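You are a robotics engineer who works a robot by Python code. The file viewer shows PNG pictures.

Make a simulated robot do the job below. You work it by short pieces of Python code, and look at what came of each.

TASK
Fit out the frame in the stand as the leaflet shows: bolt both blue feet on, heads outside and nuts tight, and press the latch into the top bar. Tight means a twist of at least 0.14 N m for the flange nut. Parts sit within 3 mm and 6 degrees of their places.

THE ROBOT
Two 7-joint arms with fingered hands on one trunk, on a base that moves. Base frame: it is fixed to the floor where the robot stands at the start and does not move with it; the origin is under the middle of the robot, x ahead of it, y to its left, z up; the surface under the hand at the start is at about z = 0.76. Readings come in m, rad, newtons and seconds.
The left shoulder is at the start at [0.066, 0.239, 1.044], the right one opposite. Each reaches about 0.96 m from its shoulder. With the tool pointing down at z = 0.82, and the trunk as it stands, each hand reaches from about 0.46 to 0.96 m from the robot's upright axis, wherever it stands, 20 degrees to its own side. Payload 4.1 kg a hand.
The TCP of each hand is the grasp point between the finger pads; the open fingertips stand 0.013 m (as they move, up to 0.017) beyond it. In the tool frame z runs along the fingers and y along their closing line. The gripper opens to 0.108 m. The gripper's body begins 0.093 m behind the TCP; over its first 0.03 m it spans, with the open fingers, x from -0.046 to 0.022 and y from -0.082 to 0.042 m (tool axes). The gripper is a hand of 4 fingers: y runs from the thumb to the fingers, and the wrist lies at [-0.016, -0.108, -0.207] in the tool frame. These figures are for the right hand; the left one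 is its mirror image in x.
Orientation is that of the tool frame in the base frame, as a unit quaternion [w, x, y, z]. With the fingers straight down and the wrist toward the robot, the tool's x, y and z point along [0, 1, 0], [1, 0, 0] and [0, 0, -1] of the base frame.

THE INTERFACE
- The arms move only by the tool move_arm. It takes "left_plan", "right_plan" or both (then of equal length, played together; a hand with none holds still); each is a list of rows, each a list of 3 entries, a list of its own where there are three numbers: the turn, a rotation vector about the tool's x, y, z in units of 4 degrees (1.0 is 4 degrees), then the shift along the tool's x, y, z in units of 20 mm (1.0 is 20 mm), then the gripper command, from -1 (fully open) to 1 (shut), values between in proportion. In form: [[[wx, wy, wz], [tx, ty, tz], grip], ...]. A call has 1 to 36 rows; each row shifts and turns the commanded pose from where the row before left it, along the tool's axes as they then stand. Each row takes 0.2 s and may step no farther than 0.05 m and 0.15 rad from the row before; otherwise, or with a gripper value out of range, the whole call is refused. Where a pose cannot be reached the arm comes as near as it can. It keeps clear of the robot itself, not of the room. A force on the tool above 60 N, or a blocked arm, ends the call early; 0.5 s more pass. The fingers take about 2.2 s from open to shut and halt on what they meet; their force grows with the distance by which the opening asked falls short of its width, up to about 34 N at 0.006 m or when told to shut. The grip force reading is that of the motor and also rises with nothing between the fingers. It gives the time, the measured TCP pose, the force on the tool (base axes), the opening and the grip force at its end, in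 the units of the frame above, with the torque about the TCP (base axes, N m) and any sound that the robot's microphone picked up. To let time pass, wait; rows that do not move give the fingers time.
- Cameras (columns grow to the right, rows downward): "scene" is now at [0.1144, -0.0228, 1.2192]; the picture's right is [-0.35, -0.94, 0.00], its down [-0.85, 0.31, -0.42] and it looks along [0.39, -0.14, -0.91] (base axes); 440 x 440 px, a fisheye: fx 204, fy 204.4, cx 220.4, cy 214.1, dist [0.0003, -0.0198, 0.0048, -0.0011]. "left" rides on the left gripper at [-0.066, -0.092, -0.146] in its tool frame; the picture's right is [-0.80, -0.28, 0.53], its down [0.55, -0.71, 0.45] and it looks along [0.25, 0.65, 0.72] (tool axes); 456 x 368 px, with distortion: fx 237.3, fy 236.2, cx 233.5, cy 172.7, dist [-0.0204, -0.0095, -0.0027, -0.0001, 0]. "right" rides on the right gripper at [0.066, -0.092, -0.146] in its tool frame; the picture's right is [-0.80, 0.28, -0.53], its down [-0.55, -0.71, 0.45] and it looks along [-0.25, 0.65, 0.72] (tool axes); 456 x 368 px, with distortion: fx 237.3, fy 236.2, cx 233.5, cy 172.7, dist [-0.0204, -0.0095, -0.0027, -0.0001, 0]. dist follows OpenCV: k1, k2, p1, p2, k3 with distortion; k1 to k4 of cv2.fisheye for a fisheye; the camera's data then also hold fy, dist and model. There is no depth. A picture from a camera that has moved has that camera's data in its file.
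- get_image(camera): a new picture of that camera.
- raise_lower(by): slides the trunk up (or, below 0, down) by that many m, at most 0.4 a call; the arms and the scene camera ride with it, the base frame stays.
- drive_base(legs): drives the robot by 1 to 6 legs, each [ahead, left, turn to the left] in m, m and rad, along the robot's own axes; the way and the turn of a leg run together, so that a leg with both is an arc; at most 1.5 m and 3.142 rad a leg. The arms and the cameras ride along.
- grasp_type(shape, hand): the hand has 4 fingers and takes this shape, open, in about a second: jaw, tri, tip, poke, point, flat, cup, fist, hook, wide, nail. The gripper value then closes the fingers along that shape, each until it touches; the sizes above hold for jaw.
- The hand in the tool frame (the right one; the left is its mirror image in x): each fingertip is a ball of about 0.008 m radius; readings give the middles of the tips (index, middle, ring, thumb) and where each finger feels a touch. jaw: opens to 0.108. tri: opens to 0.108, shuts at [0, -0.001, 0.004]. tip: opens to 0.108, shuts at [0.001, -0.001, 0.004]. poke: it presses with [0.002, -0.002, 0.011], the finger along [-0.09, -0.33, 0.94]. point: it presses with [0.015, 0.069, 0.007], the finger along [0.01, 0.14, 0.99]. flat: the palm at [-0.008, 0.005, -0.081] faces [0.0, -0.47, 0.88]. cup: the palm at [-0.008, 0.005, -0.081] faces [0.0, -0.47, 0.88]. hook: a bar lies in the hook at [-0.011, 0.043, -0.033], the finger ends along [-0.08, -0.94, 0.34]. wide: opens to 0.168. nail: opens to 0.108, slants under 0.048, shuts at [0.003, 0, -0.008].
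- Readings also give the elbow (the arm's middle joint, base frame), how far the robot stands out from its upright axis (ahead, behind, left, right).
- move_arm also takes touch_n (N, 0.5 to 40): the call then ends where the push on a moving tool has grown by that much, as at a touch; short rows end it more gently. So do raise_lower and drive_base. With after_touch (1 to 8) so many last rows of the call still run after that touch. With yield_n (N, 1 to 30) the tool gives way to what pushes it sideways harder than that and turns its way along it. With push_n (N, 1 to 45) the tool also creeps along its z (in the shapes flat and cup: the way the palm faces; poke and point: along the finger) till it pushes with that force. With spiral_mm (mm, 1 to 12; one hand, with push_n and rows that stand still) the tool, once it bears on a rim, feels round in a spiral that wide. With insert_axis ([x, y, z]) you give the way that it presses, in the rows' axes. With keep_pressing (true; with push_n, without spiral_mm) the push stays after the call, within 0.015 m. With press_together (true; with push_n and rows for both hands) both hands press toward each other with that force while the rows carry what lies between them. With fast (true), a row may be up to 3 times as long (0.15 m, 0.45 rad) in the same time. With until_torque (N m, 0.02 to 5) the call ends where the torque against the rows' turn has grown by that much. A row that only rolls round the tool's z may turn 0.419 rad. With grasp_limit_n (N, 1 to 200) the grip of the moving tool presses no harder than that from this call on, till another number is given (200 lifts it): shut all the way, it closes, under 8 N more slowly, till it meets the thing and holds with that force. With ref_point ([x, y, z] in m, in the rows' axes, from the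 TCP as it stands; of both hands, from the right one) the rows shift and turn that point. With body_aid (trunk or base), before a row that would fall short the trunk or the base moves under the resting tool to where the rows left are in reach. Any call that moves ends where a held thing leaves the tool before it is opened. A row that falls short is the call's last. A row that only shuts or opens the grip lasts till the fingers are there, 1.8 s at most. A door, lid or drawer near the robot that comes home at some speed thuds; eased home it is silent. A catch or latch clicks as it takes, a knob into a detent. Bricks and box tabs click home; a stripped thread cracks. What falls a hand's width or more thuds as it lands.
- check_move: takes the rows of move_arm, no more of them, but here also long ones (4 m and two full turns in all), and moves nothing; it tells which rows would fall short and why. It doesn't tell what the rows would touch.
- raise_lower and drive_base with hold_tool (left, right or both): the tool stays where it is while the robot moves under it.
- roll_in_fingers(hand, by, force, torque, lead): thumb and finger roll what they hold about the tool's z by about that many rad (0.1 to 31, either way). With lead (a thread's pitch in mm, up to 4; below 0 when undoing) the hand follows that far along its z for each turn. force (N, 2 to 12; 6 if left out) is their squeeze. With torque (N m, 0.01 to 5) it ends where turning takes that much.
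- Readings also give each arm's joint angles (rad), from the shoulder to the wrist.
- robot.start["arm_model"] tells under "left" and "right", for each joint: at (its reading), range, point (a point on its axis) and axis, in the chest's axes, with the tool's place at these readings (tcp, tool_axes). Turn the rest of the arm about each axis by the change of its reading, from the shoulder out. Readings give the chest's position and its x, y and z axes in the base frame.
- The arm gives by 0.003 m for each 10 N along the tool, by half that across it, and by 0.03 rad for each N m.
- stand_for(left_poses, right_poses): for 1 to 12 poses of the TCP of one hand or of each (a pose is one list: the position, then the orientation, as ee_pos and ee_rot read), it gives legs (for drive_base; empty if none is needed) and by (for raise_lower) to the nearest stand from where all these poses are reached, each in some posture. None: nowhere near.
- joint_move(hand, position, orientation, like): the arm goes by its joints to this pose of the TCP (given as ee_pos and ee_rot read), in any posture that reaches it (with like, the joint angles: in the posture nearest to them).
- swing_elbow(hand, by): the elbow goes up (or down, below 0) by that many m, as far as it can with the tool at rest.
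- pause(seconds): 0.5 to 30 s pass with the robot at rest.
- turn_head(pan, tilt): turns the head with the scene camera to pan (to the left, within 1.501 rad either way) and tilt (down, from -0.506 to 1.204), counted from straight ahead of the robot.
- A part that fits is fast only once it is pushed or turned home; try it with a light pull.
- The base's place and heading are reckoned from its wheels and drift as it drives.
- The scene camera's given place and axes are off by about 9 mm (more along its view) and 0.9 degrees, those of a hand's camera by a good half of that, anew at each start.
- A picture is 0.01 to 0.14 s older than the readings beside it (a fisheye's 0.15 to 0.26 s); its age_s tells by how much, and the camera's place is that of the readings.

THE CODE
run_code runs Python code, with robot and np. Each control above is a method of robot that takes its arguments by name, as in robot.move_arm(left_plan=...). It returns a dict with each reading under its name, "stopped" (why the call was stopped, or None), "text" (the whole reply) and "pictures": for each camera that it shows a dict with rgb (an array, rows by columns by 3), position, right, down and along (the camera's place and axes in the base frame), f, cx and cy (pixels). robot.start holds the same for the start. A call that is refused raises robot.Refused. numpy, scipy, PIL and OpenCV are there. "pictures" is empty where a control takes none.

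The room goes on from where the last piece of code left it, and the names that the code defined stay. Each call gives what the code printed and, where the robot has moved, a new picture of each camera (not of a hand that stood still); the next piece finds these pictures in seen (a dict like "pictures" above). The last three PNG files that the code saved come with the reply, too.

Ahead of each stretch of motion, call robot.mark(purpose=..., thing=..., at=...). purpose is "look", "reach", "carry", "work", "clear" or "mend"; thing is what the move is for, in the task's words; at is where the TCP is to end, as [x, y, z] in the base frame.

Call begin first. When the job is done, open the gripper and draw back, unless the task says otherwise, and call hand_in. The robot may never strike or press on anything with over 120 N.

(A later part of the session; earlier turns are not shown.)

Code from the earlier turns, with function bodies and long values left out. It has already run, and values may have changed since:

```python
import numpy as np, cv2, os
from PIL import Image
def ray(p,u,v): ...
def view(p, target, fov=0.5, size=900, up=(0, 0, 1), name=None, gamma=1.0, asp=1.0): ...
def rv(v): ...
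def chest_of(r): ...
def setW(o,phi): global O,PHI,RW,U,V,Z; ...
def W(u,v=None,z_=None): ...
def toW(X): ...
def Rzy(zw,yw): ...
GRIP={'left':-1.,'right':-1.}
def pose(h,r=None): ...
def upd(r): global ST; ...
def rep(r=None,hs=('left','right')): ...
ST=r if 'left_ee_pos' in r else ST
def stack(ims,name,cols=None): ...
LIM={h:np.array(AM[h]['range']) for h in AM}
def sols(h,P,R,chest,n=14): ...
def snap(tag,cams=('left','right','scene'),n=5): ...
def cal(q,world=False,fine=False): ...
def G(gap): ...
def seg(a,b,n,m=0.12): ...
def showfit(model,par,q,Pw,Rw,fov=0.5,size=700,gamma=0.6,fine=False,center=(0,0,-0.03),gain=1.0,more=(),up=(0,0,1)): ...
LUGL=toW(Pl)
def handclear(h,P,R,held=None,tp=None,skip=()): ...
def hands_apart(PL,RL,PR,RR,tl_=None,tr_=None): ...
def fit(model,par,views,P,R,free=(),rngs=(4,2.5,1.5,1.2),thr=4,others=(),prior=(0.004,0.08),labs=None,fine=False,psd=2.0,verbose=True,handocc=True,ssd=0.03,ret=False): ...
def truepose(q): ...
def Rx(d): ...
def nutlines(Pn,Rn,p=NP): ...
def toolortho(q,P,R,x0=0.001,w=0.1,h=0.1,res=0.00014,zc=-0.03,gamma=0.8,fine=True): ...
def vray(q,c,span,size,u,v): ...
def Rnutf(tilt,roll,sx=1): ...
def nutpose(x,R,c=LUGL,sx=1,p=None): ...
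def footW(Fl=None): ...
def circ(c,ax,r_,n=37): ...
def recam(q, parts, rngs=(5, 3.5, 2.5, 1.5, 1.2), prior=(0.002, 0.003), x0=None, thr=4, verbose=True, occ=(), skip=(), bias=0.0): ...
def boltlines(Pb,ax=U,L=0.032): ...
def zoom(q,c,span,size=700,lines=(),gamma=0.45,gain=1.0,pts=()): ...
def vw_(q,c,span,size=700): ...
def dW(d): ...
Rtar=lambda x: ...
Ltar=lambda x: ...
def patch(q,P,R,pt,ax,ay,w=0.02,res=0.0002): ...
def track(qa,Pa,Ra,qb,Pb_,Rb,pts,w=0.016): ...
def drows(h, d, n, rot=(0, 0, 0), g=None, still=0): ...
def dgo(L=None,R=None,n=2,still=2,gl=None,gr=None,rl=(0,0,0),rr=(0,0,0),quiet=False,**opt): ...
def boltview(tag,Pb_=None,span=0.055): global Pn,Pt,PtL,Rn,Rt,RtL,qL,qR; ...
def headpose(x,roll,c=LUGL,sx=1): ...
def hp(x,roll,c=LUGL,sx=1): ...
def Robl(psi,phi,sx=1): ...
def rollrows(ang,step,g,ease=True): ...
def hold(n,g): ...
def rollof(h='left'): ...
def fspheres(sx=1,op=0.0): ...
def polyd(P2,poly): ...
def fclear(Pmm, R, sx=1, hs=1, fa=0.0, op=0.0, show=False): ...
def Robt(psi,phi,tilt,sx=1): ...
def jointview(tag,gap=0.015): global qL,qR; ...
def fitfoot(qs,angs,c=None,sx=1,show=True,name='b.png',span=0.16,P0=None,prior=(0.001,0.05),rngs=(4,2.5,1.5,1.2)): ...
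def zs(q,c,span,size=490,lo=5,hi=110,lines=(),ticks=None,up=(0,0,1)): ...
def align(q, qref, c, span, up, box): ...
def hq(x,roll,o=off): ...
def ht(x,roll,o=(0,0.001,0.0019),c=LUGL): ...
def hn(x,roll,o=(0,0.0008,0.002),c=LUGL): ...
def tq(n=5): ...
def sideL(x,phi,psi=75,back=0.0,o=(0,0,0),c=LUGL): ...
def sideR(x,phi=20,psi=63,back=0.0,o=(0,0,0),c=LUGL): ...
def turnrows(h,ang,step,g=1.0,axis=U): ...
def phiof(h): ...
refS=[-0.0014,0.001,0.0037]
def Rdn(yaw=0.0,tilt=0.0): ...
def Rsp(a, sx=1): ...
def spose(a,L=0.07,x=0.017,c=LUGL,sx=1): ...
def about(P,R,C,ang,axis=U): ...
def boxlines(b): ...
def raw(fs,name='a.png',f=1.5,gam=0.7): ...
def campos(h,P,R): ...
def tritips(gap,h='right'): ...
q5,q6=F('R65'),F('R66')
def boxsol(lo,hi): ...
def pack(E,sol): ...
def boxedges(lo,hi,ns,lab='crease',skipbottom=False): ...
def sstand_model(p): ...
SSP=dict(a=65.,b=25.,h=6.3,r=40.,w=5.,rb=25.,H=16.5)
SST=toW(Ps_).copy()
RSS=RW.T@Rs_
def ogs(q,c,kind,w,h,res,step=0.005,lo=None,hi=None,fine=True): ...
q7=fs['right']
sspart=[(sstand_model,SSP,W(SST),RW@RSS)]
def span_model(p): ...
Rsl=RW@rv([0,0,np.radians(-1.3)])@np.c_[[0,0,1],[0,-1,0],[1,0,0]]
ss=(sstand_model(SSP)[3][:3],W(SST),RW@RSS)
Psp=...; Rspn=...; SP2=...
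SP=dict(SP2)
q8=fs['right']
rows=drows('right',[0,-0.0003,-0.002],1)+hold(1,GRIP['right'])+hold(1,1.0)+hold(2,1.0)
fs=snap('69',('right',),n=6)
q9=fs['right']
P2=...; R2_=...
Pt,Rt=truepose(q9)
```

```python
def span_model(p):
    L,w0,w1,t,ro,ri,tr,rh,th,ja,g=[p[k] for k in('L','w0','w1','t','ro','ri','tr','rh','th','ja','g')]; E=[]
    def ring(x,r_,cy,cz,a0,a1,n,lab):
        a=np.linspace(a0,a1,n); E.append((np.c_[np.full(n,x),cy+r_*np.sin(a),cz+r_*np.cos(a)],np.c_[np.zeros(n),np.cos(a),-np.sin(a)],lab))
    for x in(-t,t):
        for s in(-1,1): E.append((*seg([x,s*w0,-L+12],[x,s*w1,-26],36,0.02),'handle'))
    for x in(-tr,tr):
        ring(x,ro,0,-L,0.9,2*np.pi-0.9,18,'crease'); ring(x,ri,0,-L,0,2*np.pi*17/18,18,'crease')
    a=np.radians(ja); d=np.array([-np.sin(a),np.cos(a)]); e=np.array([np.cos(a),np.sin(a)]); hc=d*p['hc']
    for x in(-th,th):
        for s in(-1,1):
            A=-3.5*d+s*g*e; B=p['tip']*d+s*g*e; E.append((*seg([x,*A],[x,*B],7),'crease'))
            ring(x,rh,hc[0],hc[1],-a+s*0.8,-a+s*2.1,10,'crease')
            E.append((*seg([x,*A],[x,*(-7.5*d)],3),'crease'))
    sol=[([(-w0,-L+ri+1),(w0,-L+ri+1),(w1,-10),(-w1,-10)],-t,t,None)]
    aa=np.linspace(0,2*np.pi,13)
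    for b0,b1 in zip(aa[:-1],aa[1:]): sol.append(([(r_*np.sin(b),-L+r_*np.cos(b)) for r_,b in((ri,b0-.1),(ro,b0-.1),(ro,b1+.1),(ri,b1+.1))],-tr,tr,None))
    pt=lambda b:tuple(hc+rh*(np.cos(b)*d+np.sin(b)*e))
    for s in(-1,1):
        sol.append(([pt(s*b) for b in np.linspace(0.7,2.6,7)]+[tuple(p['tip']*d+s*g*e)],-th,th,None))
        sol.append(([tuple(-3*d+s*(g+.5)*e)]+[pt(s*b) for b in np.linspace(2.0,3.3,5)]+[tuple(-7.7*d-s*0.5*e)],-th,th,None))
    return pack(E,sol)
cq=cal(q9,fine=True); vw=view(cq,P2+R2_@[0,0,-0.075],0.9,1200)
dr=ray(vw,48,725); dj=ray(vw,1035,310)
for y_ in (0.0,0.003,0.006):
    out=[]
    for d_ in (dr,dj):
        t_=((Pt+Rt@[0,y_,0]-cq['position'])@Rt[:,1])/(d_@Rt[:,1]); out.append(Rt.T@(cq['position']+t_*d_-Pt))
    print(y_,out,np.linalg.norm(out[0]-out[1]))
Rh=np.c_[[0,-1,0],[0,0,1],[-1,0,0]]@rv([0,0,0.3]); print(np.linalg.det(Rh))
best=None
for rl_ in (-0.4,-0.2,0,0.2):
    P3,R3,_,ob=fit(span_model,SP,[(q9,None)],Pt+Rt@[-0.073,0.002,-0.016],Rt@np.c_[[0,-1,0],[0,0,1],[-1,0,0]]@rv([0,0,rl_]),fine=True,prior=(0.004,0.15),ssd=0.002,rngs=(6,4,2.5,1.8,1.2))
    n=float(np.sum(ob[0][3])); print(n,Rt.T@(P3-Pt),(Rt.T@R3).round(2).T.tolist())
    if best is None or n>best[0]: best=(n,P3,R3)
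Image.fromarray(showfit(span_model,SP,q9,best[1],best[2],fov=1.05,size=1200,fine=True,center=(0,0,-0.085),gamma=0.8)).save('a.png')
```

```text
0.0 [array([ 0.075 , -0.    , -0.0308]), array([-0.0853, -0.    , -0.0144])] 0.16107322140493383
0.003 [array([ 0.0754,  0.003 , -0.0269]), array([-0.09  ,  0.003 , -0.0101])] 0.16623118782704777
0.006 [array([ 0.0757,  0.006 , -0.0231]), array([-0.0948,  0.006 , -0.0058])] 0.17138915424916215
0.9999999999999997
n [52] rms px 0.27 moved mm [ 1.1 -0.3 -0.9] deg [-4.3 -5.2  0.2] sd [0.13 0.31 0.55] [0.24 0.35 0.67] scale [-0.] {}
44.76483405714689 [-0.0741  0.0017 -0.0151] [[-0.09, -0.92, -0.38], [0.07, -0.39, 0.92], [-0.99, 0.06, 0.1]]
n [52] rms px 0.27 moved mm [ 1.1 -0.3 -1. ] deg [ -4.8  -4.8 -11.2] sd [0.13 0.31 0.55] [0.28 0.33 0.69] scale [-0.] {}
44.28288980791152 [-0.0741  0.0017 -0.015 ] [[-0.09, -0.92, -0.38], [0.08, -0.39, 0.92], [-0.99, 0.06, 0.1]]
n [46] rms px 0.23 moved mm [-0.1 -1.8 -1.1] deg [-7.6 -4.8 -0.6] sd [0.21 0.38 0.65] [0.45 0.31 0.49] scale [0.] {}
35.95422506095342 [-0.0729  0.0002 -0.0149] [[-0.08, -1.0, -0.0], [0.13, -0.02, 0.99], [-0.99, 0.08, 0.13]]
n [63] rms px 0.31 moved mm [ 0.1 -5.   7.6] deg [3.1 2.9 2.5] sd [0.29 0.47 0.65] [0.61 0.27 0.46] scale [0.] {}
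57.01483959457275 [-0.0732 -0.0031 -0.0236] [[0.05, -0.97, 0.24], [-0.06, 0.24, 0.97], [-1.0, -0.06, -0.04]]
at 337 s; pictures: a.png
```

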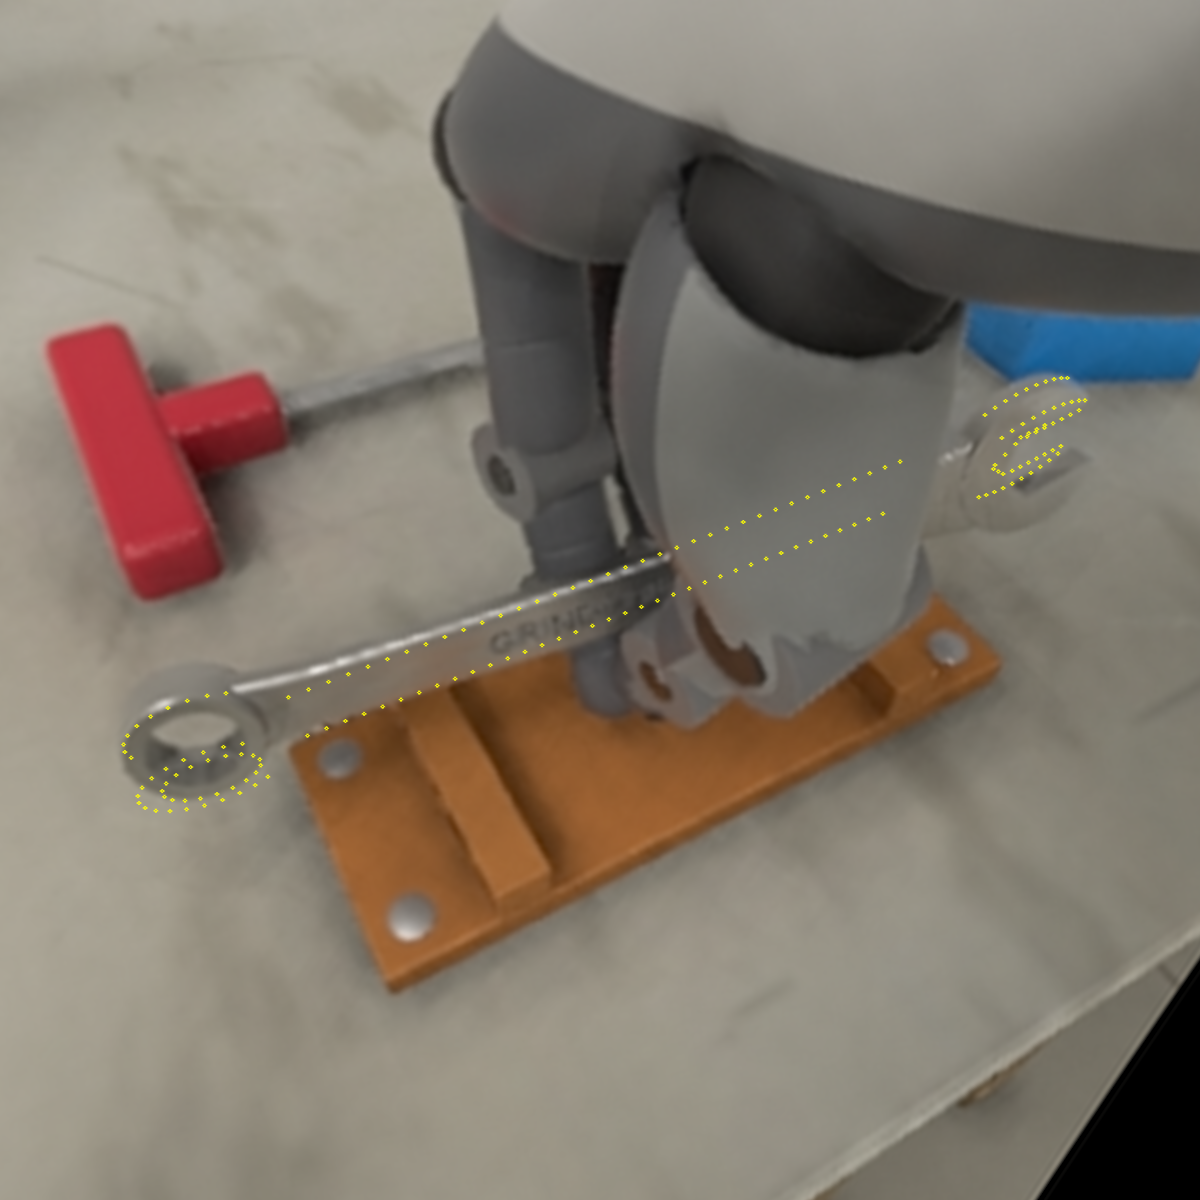

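```python
def Rsf(a,sx=1):   # flat-face grip; a = handle's angle below the horizontal front (deg)
    a=np.radians(a); return Rzy([0,np.sin(a),-np.cos(a)],[-sx,0,0])
def sfpose(a,L=0.073,x=0.017,c=LUGL,sx=1):
    R=Rsf(a,sx); return W(c+[x*sx,0,0])+sx*L*R[:,0]-0.0035*R[:,2],R
PLs,RLs=pose('left'); Cp=PLs+RLs@refS; tl_=ST['left_fingertips']; ch=chest_of(ST)
print(toW(campos('left',PLs,RLs)),phiof('left'))
for dphi in (0,-15,-30):
    pl_=about(PLs,RLs,Cp,np.radians(dphi))
    print(dphi,[(a,)+hands_apart(*pl_,*sfpose(a),tl_=tl_,tr_=tritips(0.004)) for a in (10,25,40,55,70)])
for a in (25,40,55,70):
    P_,R_=sfpose(a); print(a,toW(P_).round(3),handclear('right',P_,R_,tp=tritips(0.004)))
    for s_ in sols('right',P_,R_,ch,n=12)[:3]: print('    ',np.round(s_[1:3],3),s_[3:])
print(LIM['right'].round(2).T)
```

```text
[-0.0299 -0.1727  1.1202] -69.0692264437219
0 [(10, -0.0084, 'th0-f2'), (25, -0.0032, 'th0-f4'), (40, 0.0042, 'th0-f4'), (55, 0.0139, 'th0-f4'), (70, 0.0257, 'th0-f4')]
-15 [(10, -0.0034, 'th0-f4'), (25, 0.0039, 'th0-f4'), (40, 0.0135, 'th0-f4'), (55, 0.0253, 'th0-f4'), (70, 0.0356, 'th1-f3')]
-30 [(10, 0.0035, 'th0-f4'), (25, 0.0131, 'th0-f4'), (40, 0.0248, 'th0-f4'), (55, 0.0352, 'th1-f3'), (70, 0.038, 'th1-f3')]
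25 [-0.005 -0.09   0.967] (0.022, 'f3-footL')
     [0.14  0.056] ('wr-lugL', array([ 2.03,  1.13, -2.43,  2.36, -0.18, -0.25,  1.28]), array([ 0.36, -0.23,  1.37]))
     [0.33  0.056] ('wr-lugL', array([ 0.66,  0.72, -0.33,  2.18, -1.95,  1.49,  2.52]), array([ 0.36, -0.25,  0.97]))
     [0.33  0.056] ('wr-lugL', array([ 0.6 ,  0.55, -0.19,  2.18, -2.02,  1.67,  2.43]), array([ 0.31, -0.26,  0.92]))
40 [-0.005 -0.081  0.951] (0.0128, 'f3-footL')
     [0.08  0.062] ('wr-lugL', array([ 1.82,  1.14, -2.33,  2.44, -0.31, -0.6 ,  1.1 ]), array([ 0.38, -0.21,  1.32]))
     [0.13  0.062] ('wr-lugL', array([ 0.99,  1.14, -0.95,  2.32, -2.19,  0.88,  2.87]), array([ 0.43, -0.24,  1.13]))
55 [-0.005 -0.067  0.937] (0.0004, 'f3-footL')
     [0.12  0.067] ('wr-lugL', array([ 0.58,  0.95, -0.6 ,  2.39, -2.48,  0.99,  2.58]), array([ 0.42, -0.3 ,  0.99]))
70 [-0.005 -0.051  0.928] (-0.0105, 'f3-footL')
     [0.18  0.065] ('wr-lugL', array([ 1.44,  1.02, -2.22,  2.33, -0.76, -1.1 ,  0.89]), array([ 0.38, -0.18,  1.2 ]))
     [0.16  0.065] ('wr-lugL', array([ 1.05,  1.1 , -1.78,  2.35, -0.66, -0.94,  0.55]), array([ 0.42, -0.24,  1.11]))
     [0.14  0.065] ('wr-lugL', array([ 0.8 ,  1.07, -1.5 ,  2.37, -0.56, -0.87,  0.3 ]), array([ 0.43, -0.27,  1.05]))
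[[-1.15 -0.4  -2.57  0.03 -2.86 -2.01 -3.  ]
 [ 2.97  2.57  2.57  2.51  2.86  2.01  3.  ]]
at 337 s; pictures: none, as the robot has not moved
```

```python
robot.mark(purpose='mend',thing='spanner',at=pose('right')[0].tolist())
g=G(0.009)
r=upd(robot.move_arm(right_plan=hold(3,g),grasp_limit_n=10)); GRIP['right']=g; rep(hs=('right',)); print(ST['right_fingertips'])
fs=snap('70',('right',),n=6); q10=fs['right']; q10['e']=q9['e']
Image.fromarray(showfit(span_model,SP,q10,Psp,Rspn,fov=1.05,size=1200,fine=True,center=(0,0,-0.085),gamma=0.8)).save('a.png')
```

```text
t 338.5 stopped: None
  right W [0.6127 0.1135 0.7816] z [-0.    -0.004 -1.   ] y [ 0.015  1.    -0.004] F [-1.   0.8 -0.4] T [0.01 0.02 0.02] gap 0.0092 gf 0.0 q [1.042, 1.131, -2.218, 0.492, 0.354, 0.628, 1.878]
  * left_mean force [-3.06, 1.81, 0.45]
  * left_touch [[-0.0004, 0.0066, 0.0039], None, None, [-0.0006, -0.0048, 0.0032]]
  * right_mean force [-0.09, 0.36, -0.39]
  * right_touch [None, [-0.0103, 0.0079, -0.0036], None, None]
  * right joints allow a turn about the tool's z of [0.524, 0.0]
[[0.0092, 0.0118, 0.0039], [-0.0089, 0.0107, 0.0041], [-0.0278, -0.0067, -0.0606], [0.0004, -0.0123, 0.0032]]
at 339 s; pictures: scene, right, a.png
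```

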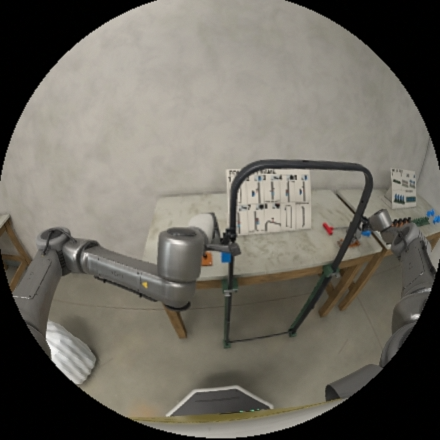

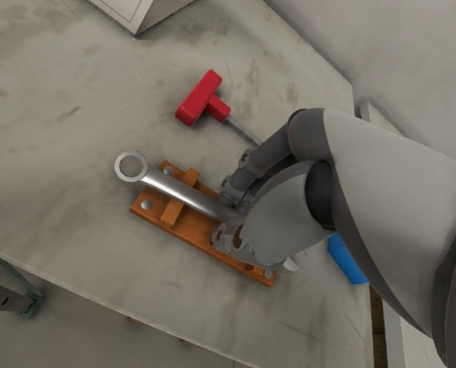

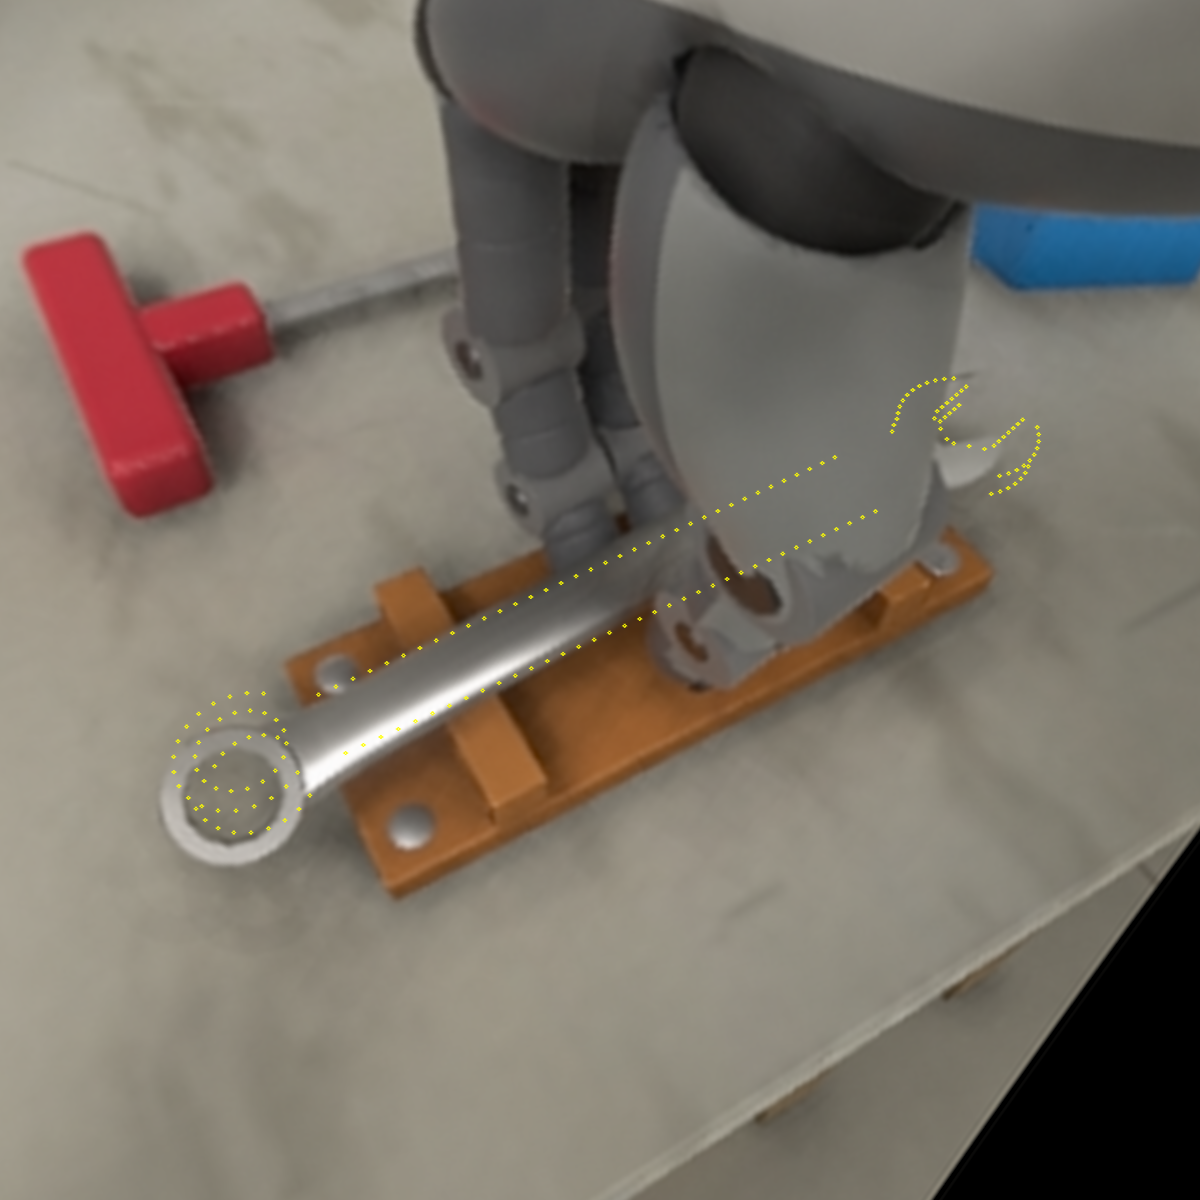

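```python
g=G(0.026)
rows=hold(1,G(0.014))+hold(1,G(0.02))+drows('right',[0,0,0.0015],1,g=g,still=1)
r=upd(robot.move_arm(right_plan=rows)); GRIP['right']=g; rep(hs=('right',)); print(ST['right_fingertips'])
fs=snap('71',('right',),n=8); q11=fs['right']; recam(q11,sspart,x0=q9['e'],occ=[(span_model(SP)[3][:1],Psp,Rspn)])
P2,R2_,_,_=fit(span_model,SP,[(q11,None)],Psp+dW([-0.001,0,0]),Rspn,fine=True,prior=(0.003,0.03),ssd=0.002,labs=('handle','crease'),others=[ss],rngs=(5,3.5,2.5,1.8,1.2))
Pt,Rt=truepose(q11); print('true',toW(Pt),'spanner',toW(P2),'origin in tool',Rt.T@(P2-Pt),'mid',Rt.T@(P2+R2_@[0,0,-0.073]-Pt)); print((Rt.T@R2_).round(3))
Image.fromarray(showfit(span_model,SP,q11,P2,R2_,fov=1.05,size=1200,fine=True,center=(0,0,-0.085),gamma=0.8)).save('a.png')
```

```text
t 340.3 stopped: None
  right W [0.612  0.1133 0.7828] z [ 0.002 -0.004 -1.   ] y [ 0.015  1.    -0.004] F [ 0.2 -0.3 -0.4] T [0.05 0.01 0.01] gap 0.0265 gf 0.0 q [1.051, 1.14, -2.215, 0.51, 0.346, 0.62, 1.878]
  * left_touch [[-0.0011, 0.0068, 0.0041], None, None, [-0.0013, -0.0052, 0.0028]]
  * right joints allow a turn about the tool's z of [0.524, 0.0]
[[0.01, 0.0194, 0.0036], [-0.0101, 0.0215, 0.0034], [-0.0269, -0.0082, -0.06], [-0.0004, -0.0216, 0.0028]]
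n 90 rms 0.18 TCP err W mm [ 3.1  0.2 -0.4] rot mrad [ 2.3  1.6 -3.7]
n [68] rms px 0.28 moved mm [0.7 5.2 2.5] deg [ 2.6  1.5 -1.3] sd [0.14 0.3  0.67] [0.34 0.59 0.93] scale [-0.] {}
true [0.615  0.1135 0.7824] spanner [0.6882 0.1179 0.7809] origin in tool [-0.073   0.0057  0.0014] mid [-0.0002  0.0018  0.0028]
[[ 0.02  -0.053 -0.998]
 [ 0.031 -0.998  0.054]
 [-0.999 -0.032 -0.018]]
at 340 s; pictures: scene, right, a.png
```

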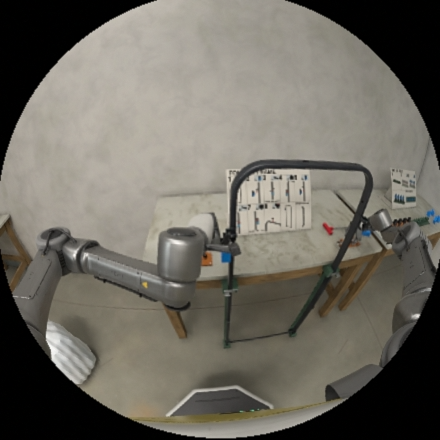

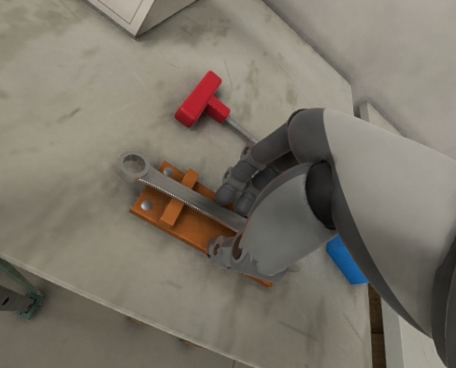

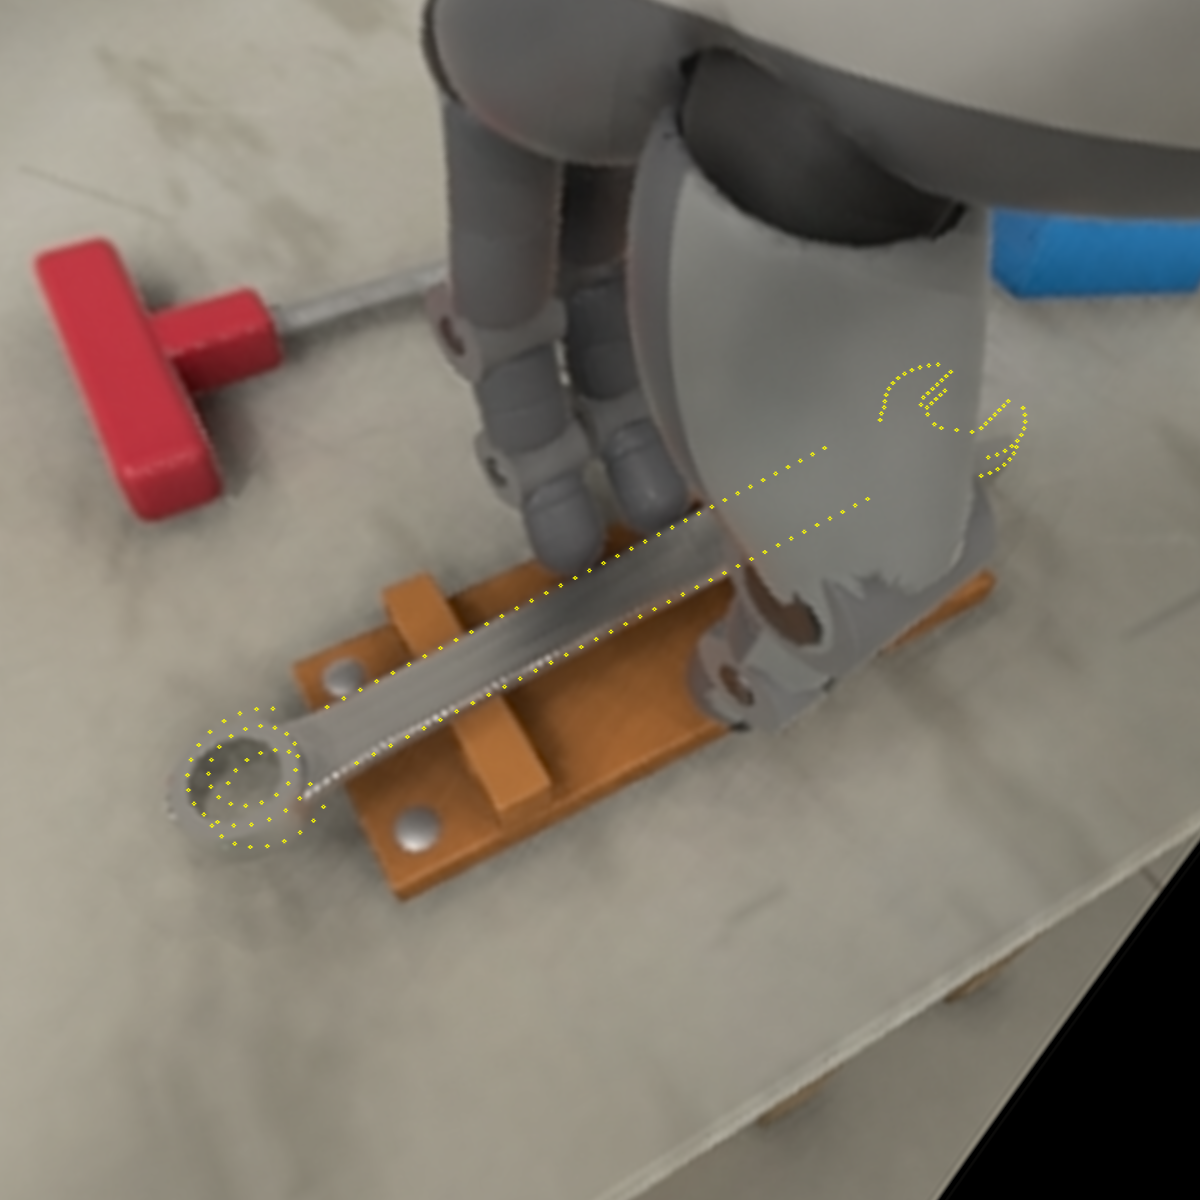

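```python
Rfl=RW@rv([0,0,np.radians(1.5)])@np.c_[[0,0,1],[0,-1,0],[1,0,0]]
P2,R2_,_,_=fit(span_model,SP,[(q11,None)],W(0.6855,0.116,0.7785),Rfl,fine=True,prior=(np.array([0.003,0.003,0.0003]),np.array([0.03,0.003,0.005])),ssd=0.002,labs=('handle','crease'),others=[ss],rngs=(3.5,2.5,1.8,1.2))
print('true',toW(Pt),'spanner',toW(P2),'origin in tool',Rt.T@(P2-Pt),'mid',Rt.T@(P2+R2_@[0,0,-0.073]-Pt)); print((Rt.T@R2_).round(3))
tp=np.array(ST['right_fingertips'])
stack([showfit(span_model,SP,q11,P2,R2_,fov=0.4,size=700,fine=True,center=(0,0,-0.125),gamma=0.8),zoom(q11,Pt,0.06,pts=[(Pt+Rt@t,0.008) for t in tp[[0,1,3]]],gamma=0.7)],'a.png')
```

```text
n [83] rms px 0.26 moved mm [-0.8  4.1  0.1] deg [ 1.8 -0.1 -0.1] sd [0.11 0.28 0.29] [0.14 0.16 0.27] scale [0.] {}
true [0.615  0.1135 0.7824] spanner [0.6847 0.1201 0.7786] origin in tool [-0.0695  0.0078  0.0038] mid [0.0033 0.0023 0.0037]
[[-0.001 -0.075 -0.997]
 [ 0.001 -0.997  0.075]
 [-1.    -0.     0.001]]
at 340 s; pictures: a.png
```

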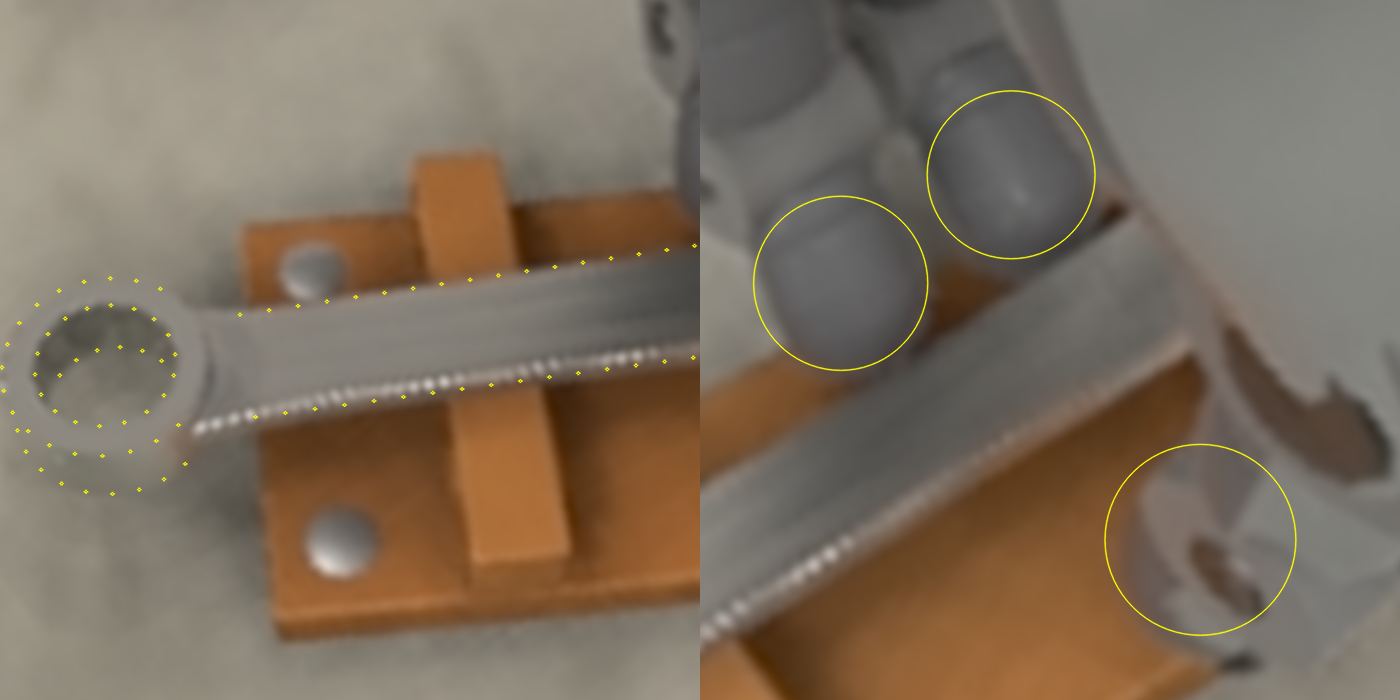

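```python
robot.mark(purpose='reach',thing='spanner',at=pose('right')[0].tolist())
rows=drows('right',[-0.001,0.0025,0],1)+hold(1,1.0)+hold(2,1.0)
r=upd(robot.move_arm(right_plan=rows,grasp_limit_n=7)); GRIP['right']=1.0; rep(hs=('right',)); print(ST['right_fingertips'])
fs=snap('72',('right',),n=8); q12=fs['right']; recam(q12,sspart,x0=q11['e'],occ=[(span_model(SP)[3][:1],P2,R2_)])
SPm=dict(SP,ja=-15.)
Rfl=RW@rv([0,0,np.radians(1.0)])@np.c_[[0,0,1],[0,-1,0],[1,0,0]]
P3,R3,_,_=fit(span_model,SPm,[(q12,None)],W(0.685,0.117,0.7785),Rfl,fine=True,prior=(np.array([0.003,0.003,0.0006]),np.array([0.03,0.01,0.05])),ssd=0.002,others=[ss],rngs=(3.5,2.5,1.8,1.2))
Pt,Rt=truepose(q12); print('true',toW(Pt),'spanner',toW(P3),'origin in tool',Rt.T@(P3-Pt),'mid',Rt.T@(P3+R3@[0,0,-0.073]-Pt)); print((Rt.T@R3).round(3))
Image.fromarray(showfit(span_model,SPm,q12,P3,R3,fov=1.05,size=1200,fine=True,center=(0,0,-0.085),gamma=0.8)).save('a.png')
```

```text
t 342.5 stopped: None
  right W [0.6101 0.1168 0.7825] z [ 0.002 -0.004 -1.   ] y [ 0.015  1.    -0.004] F [-0.3  0.1 -0.7] T [-0.01  0.    0.01] gap 0.0107 gf 7.0 q [1.045, 1.122, -2.225, 0.475, 0.354, 0.637, 1.888]
  * left_mean force [-3.2, 1.75, 0.47]
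  * left_touch [[-0.0007, 0.0068, 0.0042], None, None, [-0.0007, -0.0052, 0.003]]
  * right_mean force [-0.12, -0.13, 0.11]
  * right_touch [[0.0084, 0.0061, 0.004], [-0.0089, 0.0062, 0.0047], None, [0.0001, -0.008, 0.004]]
  * right joints allow a turn about the tool's z of [0.524, 0.0]
[[0.0092, 0.0111, 0.0044], [-0.0086, 0.011, 0.0043], [-0.028, -0.0072, -0.0653], [-0.0002, -0.0143, 0.0032]]
n 117 rms 0.17 TCP err W mm [ 3.9  0.2 -0.5] rot mrad [ 1.8  1.6 -3.3]
n [77] rms px 0.21 moved mm [-0.1 -1.8  0. ] deg [-0.6 -0.6 -2.1] sd [0.14 0.39 0.52] [0.22 0.31 0.62] scale [0.] {}
true [0.614 0.117 0.782] spanner [0.6849 0.1152 0.7785] origin in tool [-0.071  -0.0006  0.0035] mid [ 0.002  -0.0024  0.0027]
[[-0.01  -0.025 -1.   ]
 [ 0.035 -0.999  0.025]
 [-0.999 -0.035  0.011]]
at 342 s; pictures: scene, right, a.png
```

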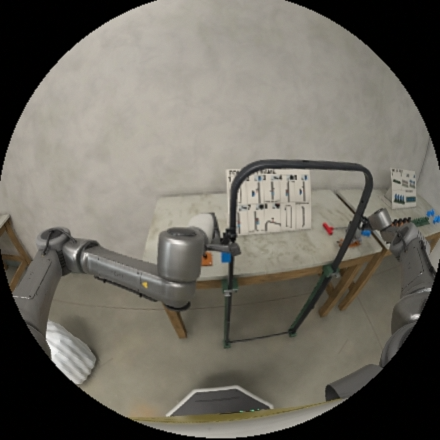

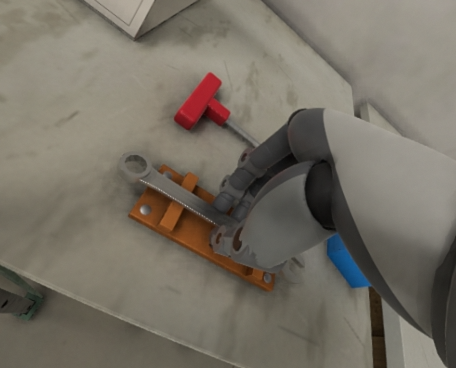

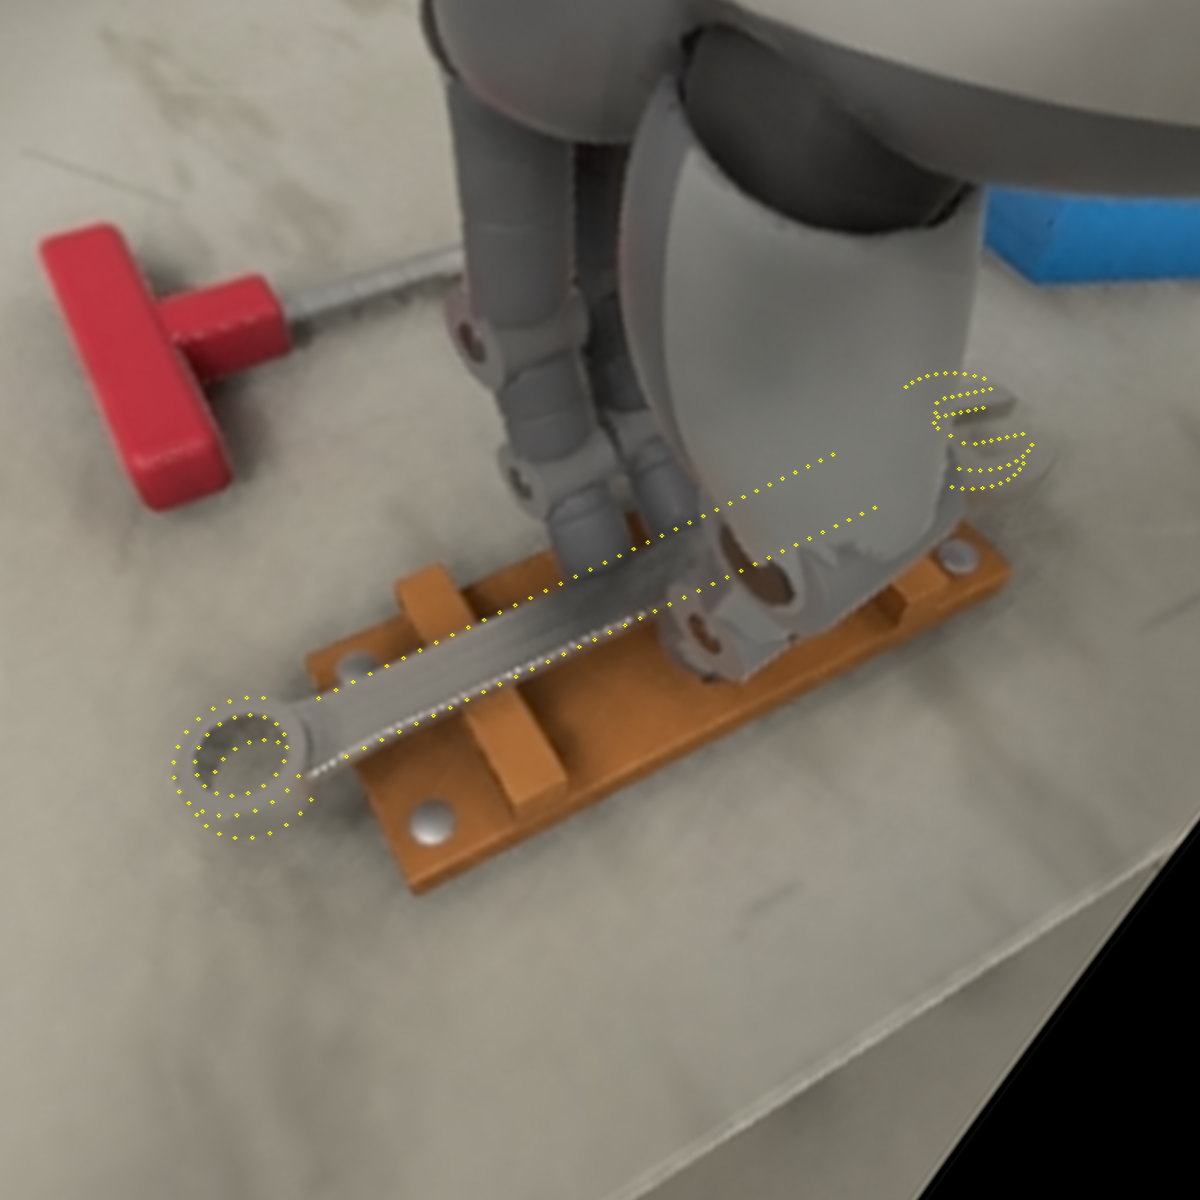

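```python
robot.mark(purpose='carry',thing='spanner',at=W(0.612,0.115,0.80).tolist())
rows=drows('right',[0,-0.001,0.016],3,still=3)
r=upd(robot.move_arm(right_plan=rows,grasp_limit_n=11)); rep(hs=('right',)); print(ST['right_fingertips'])
fs=snap('73',('right',),n=8); q13=fs['right']; q13['e']=q12['e']
def inhand(q,p_,r_,par,model=span_model,**k):
    Pt,Rt=truepose(q); P,R,pp,ob=fit(model,par,[(q,None)],Pt+Rt@p_,Rt@r_,fine=True,**k); return Rt.T@(P-Pt),Rt.T@R,pp,(P,R)
p_s,r_s,_,PR=inhand(q13,Rt.T@(P3-Pt),Rt.T@R3,SPm,prior=(0.002,0.06),ssd=0.002,rngs=(3.5,2.5,1.8,1.2)); print(p_s,r_s.round(3))
Image.fromarray(showfit(span_model,SPm,q13,*PR,fov=1.05,size=1200,fine=True,center=(0,0,-0.085),gamma=0.8)).save('a.png')
```

```text
t 344.2 stopped: None
  right W [0.6104 0.1143 0.7985] z [-0.    -0.004 -1.   ] y [ 0.017  1.    -0.004] F [-0.3  0.   0.1] T [ 0.02 -0.    0.01] gap 0.0098 gf 11.5 q [1.096, 1.18, -2.218, 0.578, 0.302, 0.595, 1.897]
  * left_mean force [-3.27, 1.85, 0.63]
  * left_touch [[-0.0003, 0.0067, 0.0052], None, None, [-0.0008, -0.0046, 0.0031]]
  * right_mean force [-0.16, 0.19, -1.0]
  * right_touch [[0.0091, 0.0059, 0.0043], [-0.0092, 0.0062, 0.0037], None, [-0.0001, -0.0077, 0.0034]]
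  * right joints allow a turn about the tool's z of [0.524, 0.0]
[[0.0092, 0.0111, 0.0044], [-0.0094, 0.0104, 0.0036], [-0.027, -0.003, -0.0711], [-0.0002, -0.0143, 0.0032]]
n [81] rms px 0.22 moved mm [-0.1  0.2  0.2] deg [-0.1 -0.2 -1.1] sd [0.19 0.74 1.35] [0.32 0.5  0.64] scale [0.] {}
[-0.0709 -0.0004  0.0033] [[-0.013 -0.023 -1.   ]
 [ 0.054 -0.998  0.023]
 [-0.998 -0.054  0.014]]
at 344 s; pictures: scene, right, a.png
```

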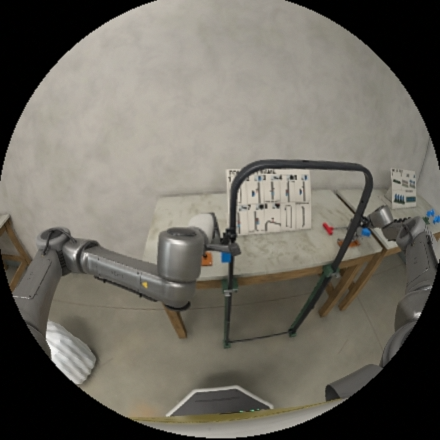

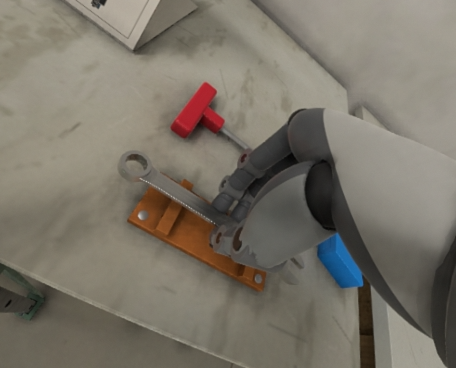

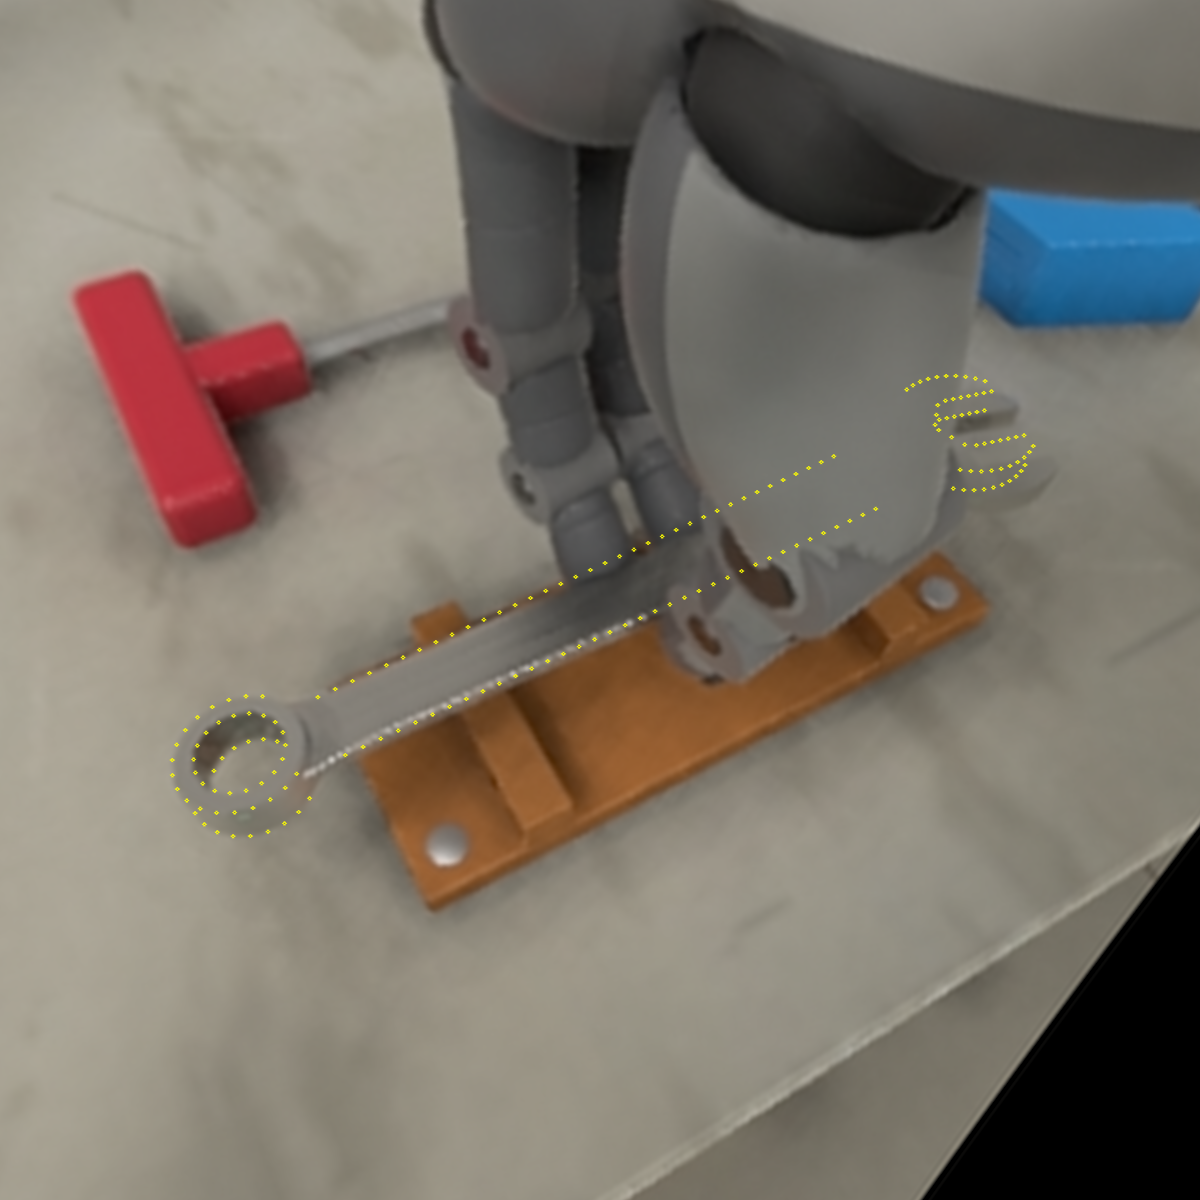

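```python
def enh(im):
    im=im.astype(np.float32); return im
a=ogs(q12,[0.69,0.113,0.7812],'top',0.05,0.05,0.00007,lo=np.array([85,80,72]),hi=np.array([140,135,125]))
b=ogs(q13,[0.69,0.111,0.7972],'top',0.05,0.05,0.00007,lo=np.array([85,80,72]),hi=np.array([140,135,125]))
c_=ogs(q6,[0.69,0.113,0.7812],'top',0.05,0.05,0.00007,lo=np.array([95,90,82]),hi=np.array([150,145,135]))
d_=ogs(q12,[0.545,0.113,0.7827],'top',0.05,0.05,0.00007,lo=np.array([45,40,32]),hi=np.array([160,155,145]))
stack([a,b,c_,d_],'a.png',2)
print(toW(P3+R3@[0,0,-0.15]), toW(Psp+Rspn@[0,0,-0.15]))
```

```text
[0.5349 0.1142 0.7802] [0.5385 0.1143 0.7795]
at 344 s; pictures: a.png
```

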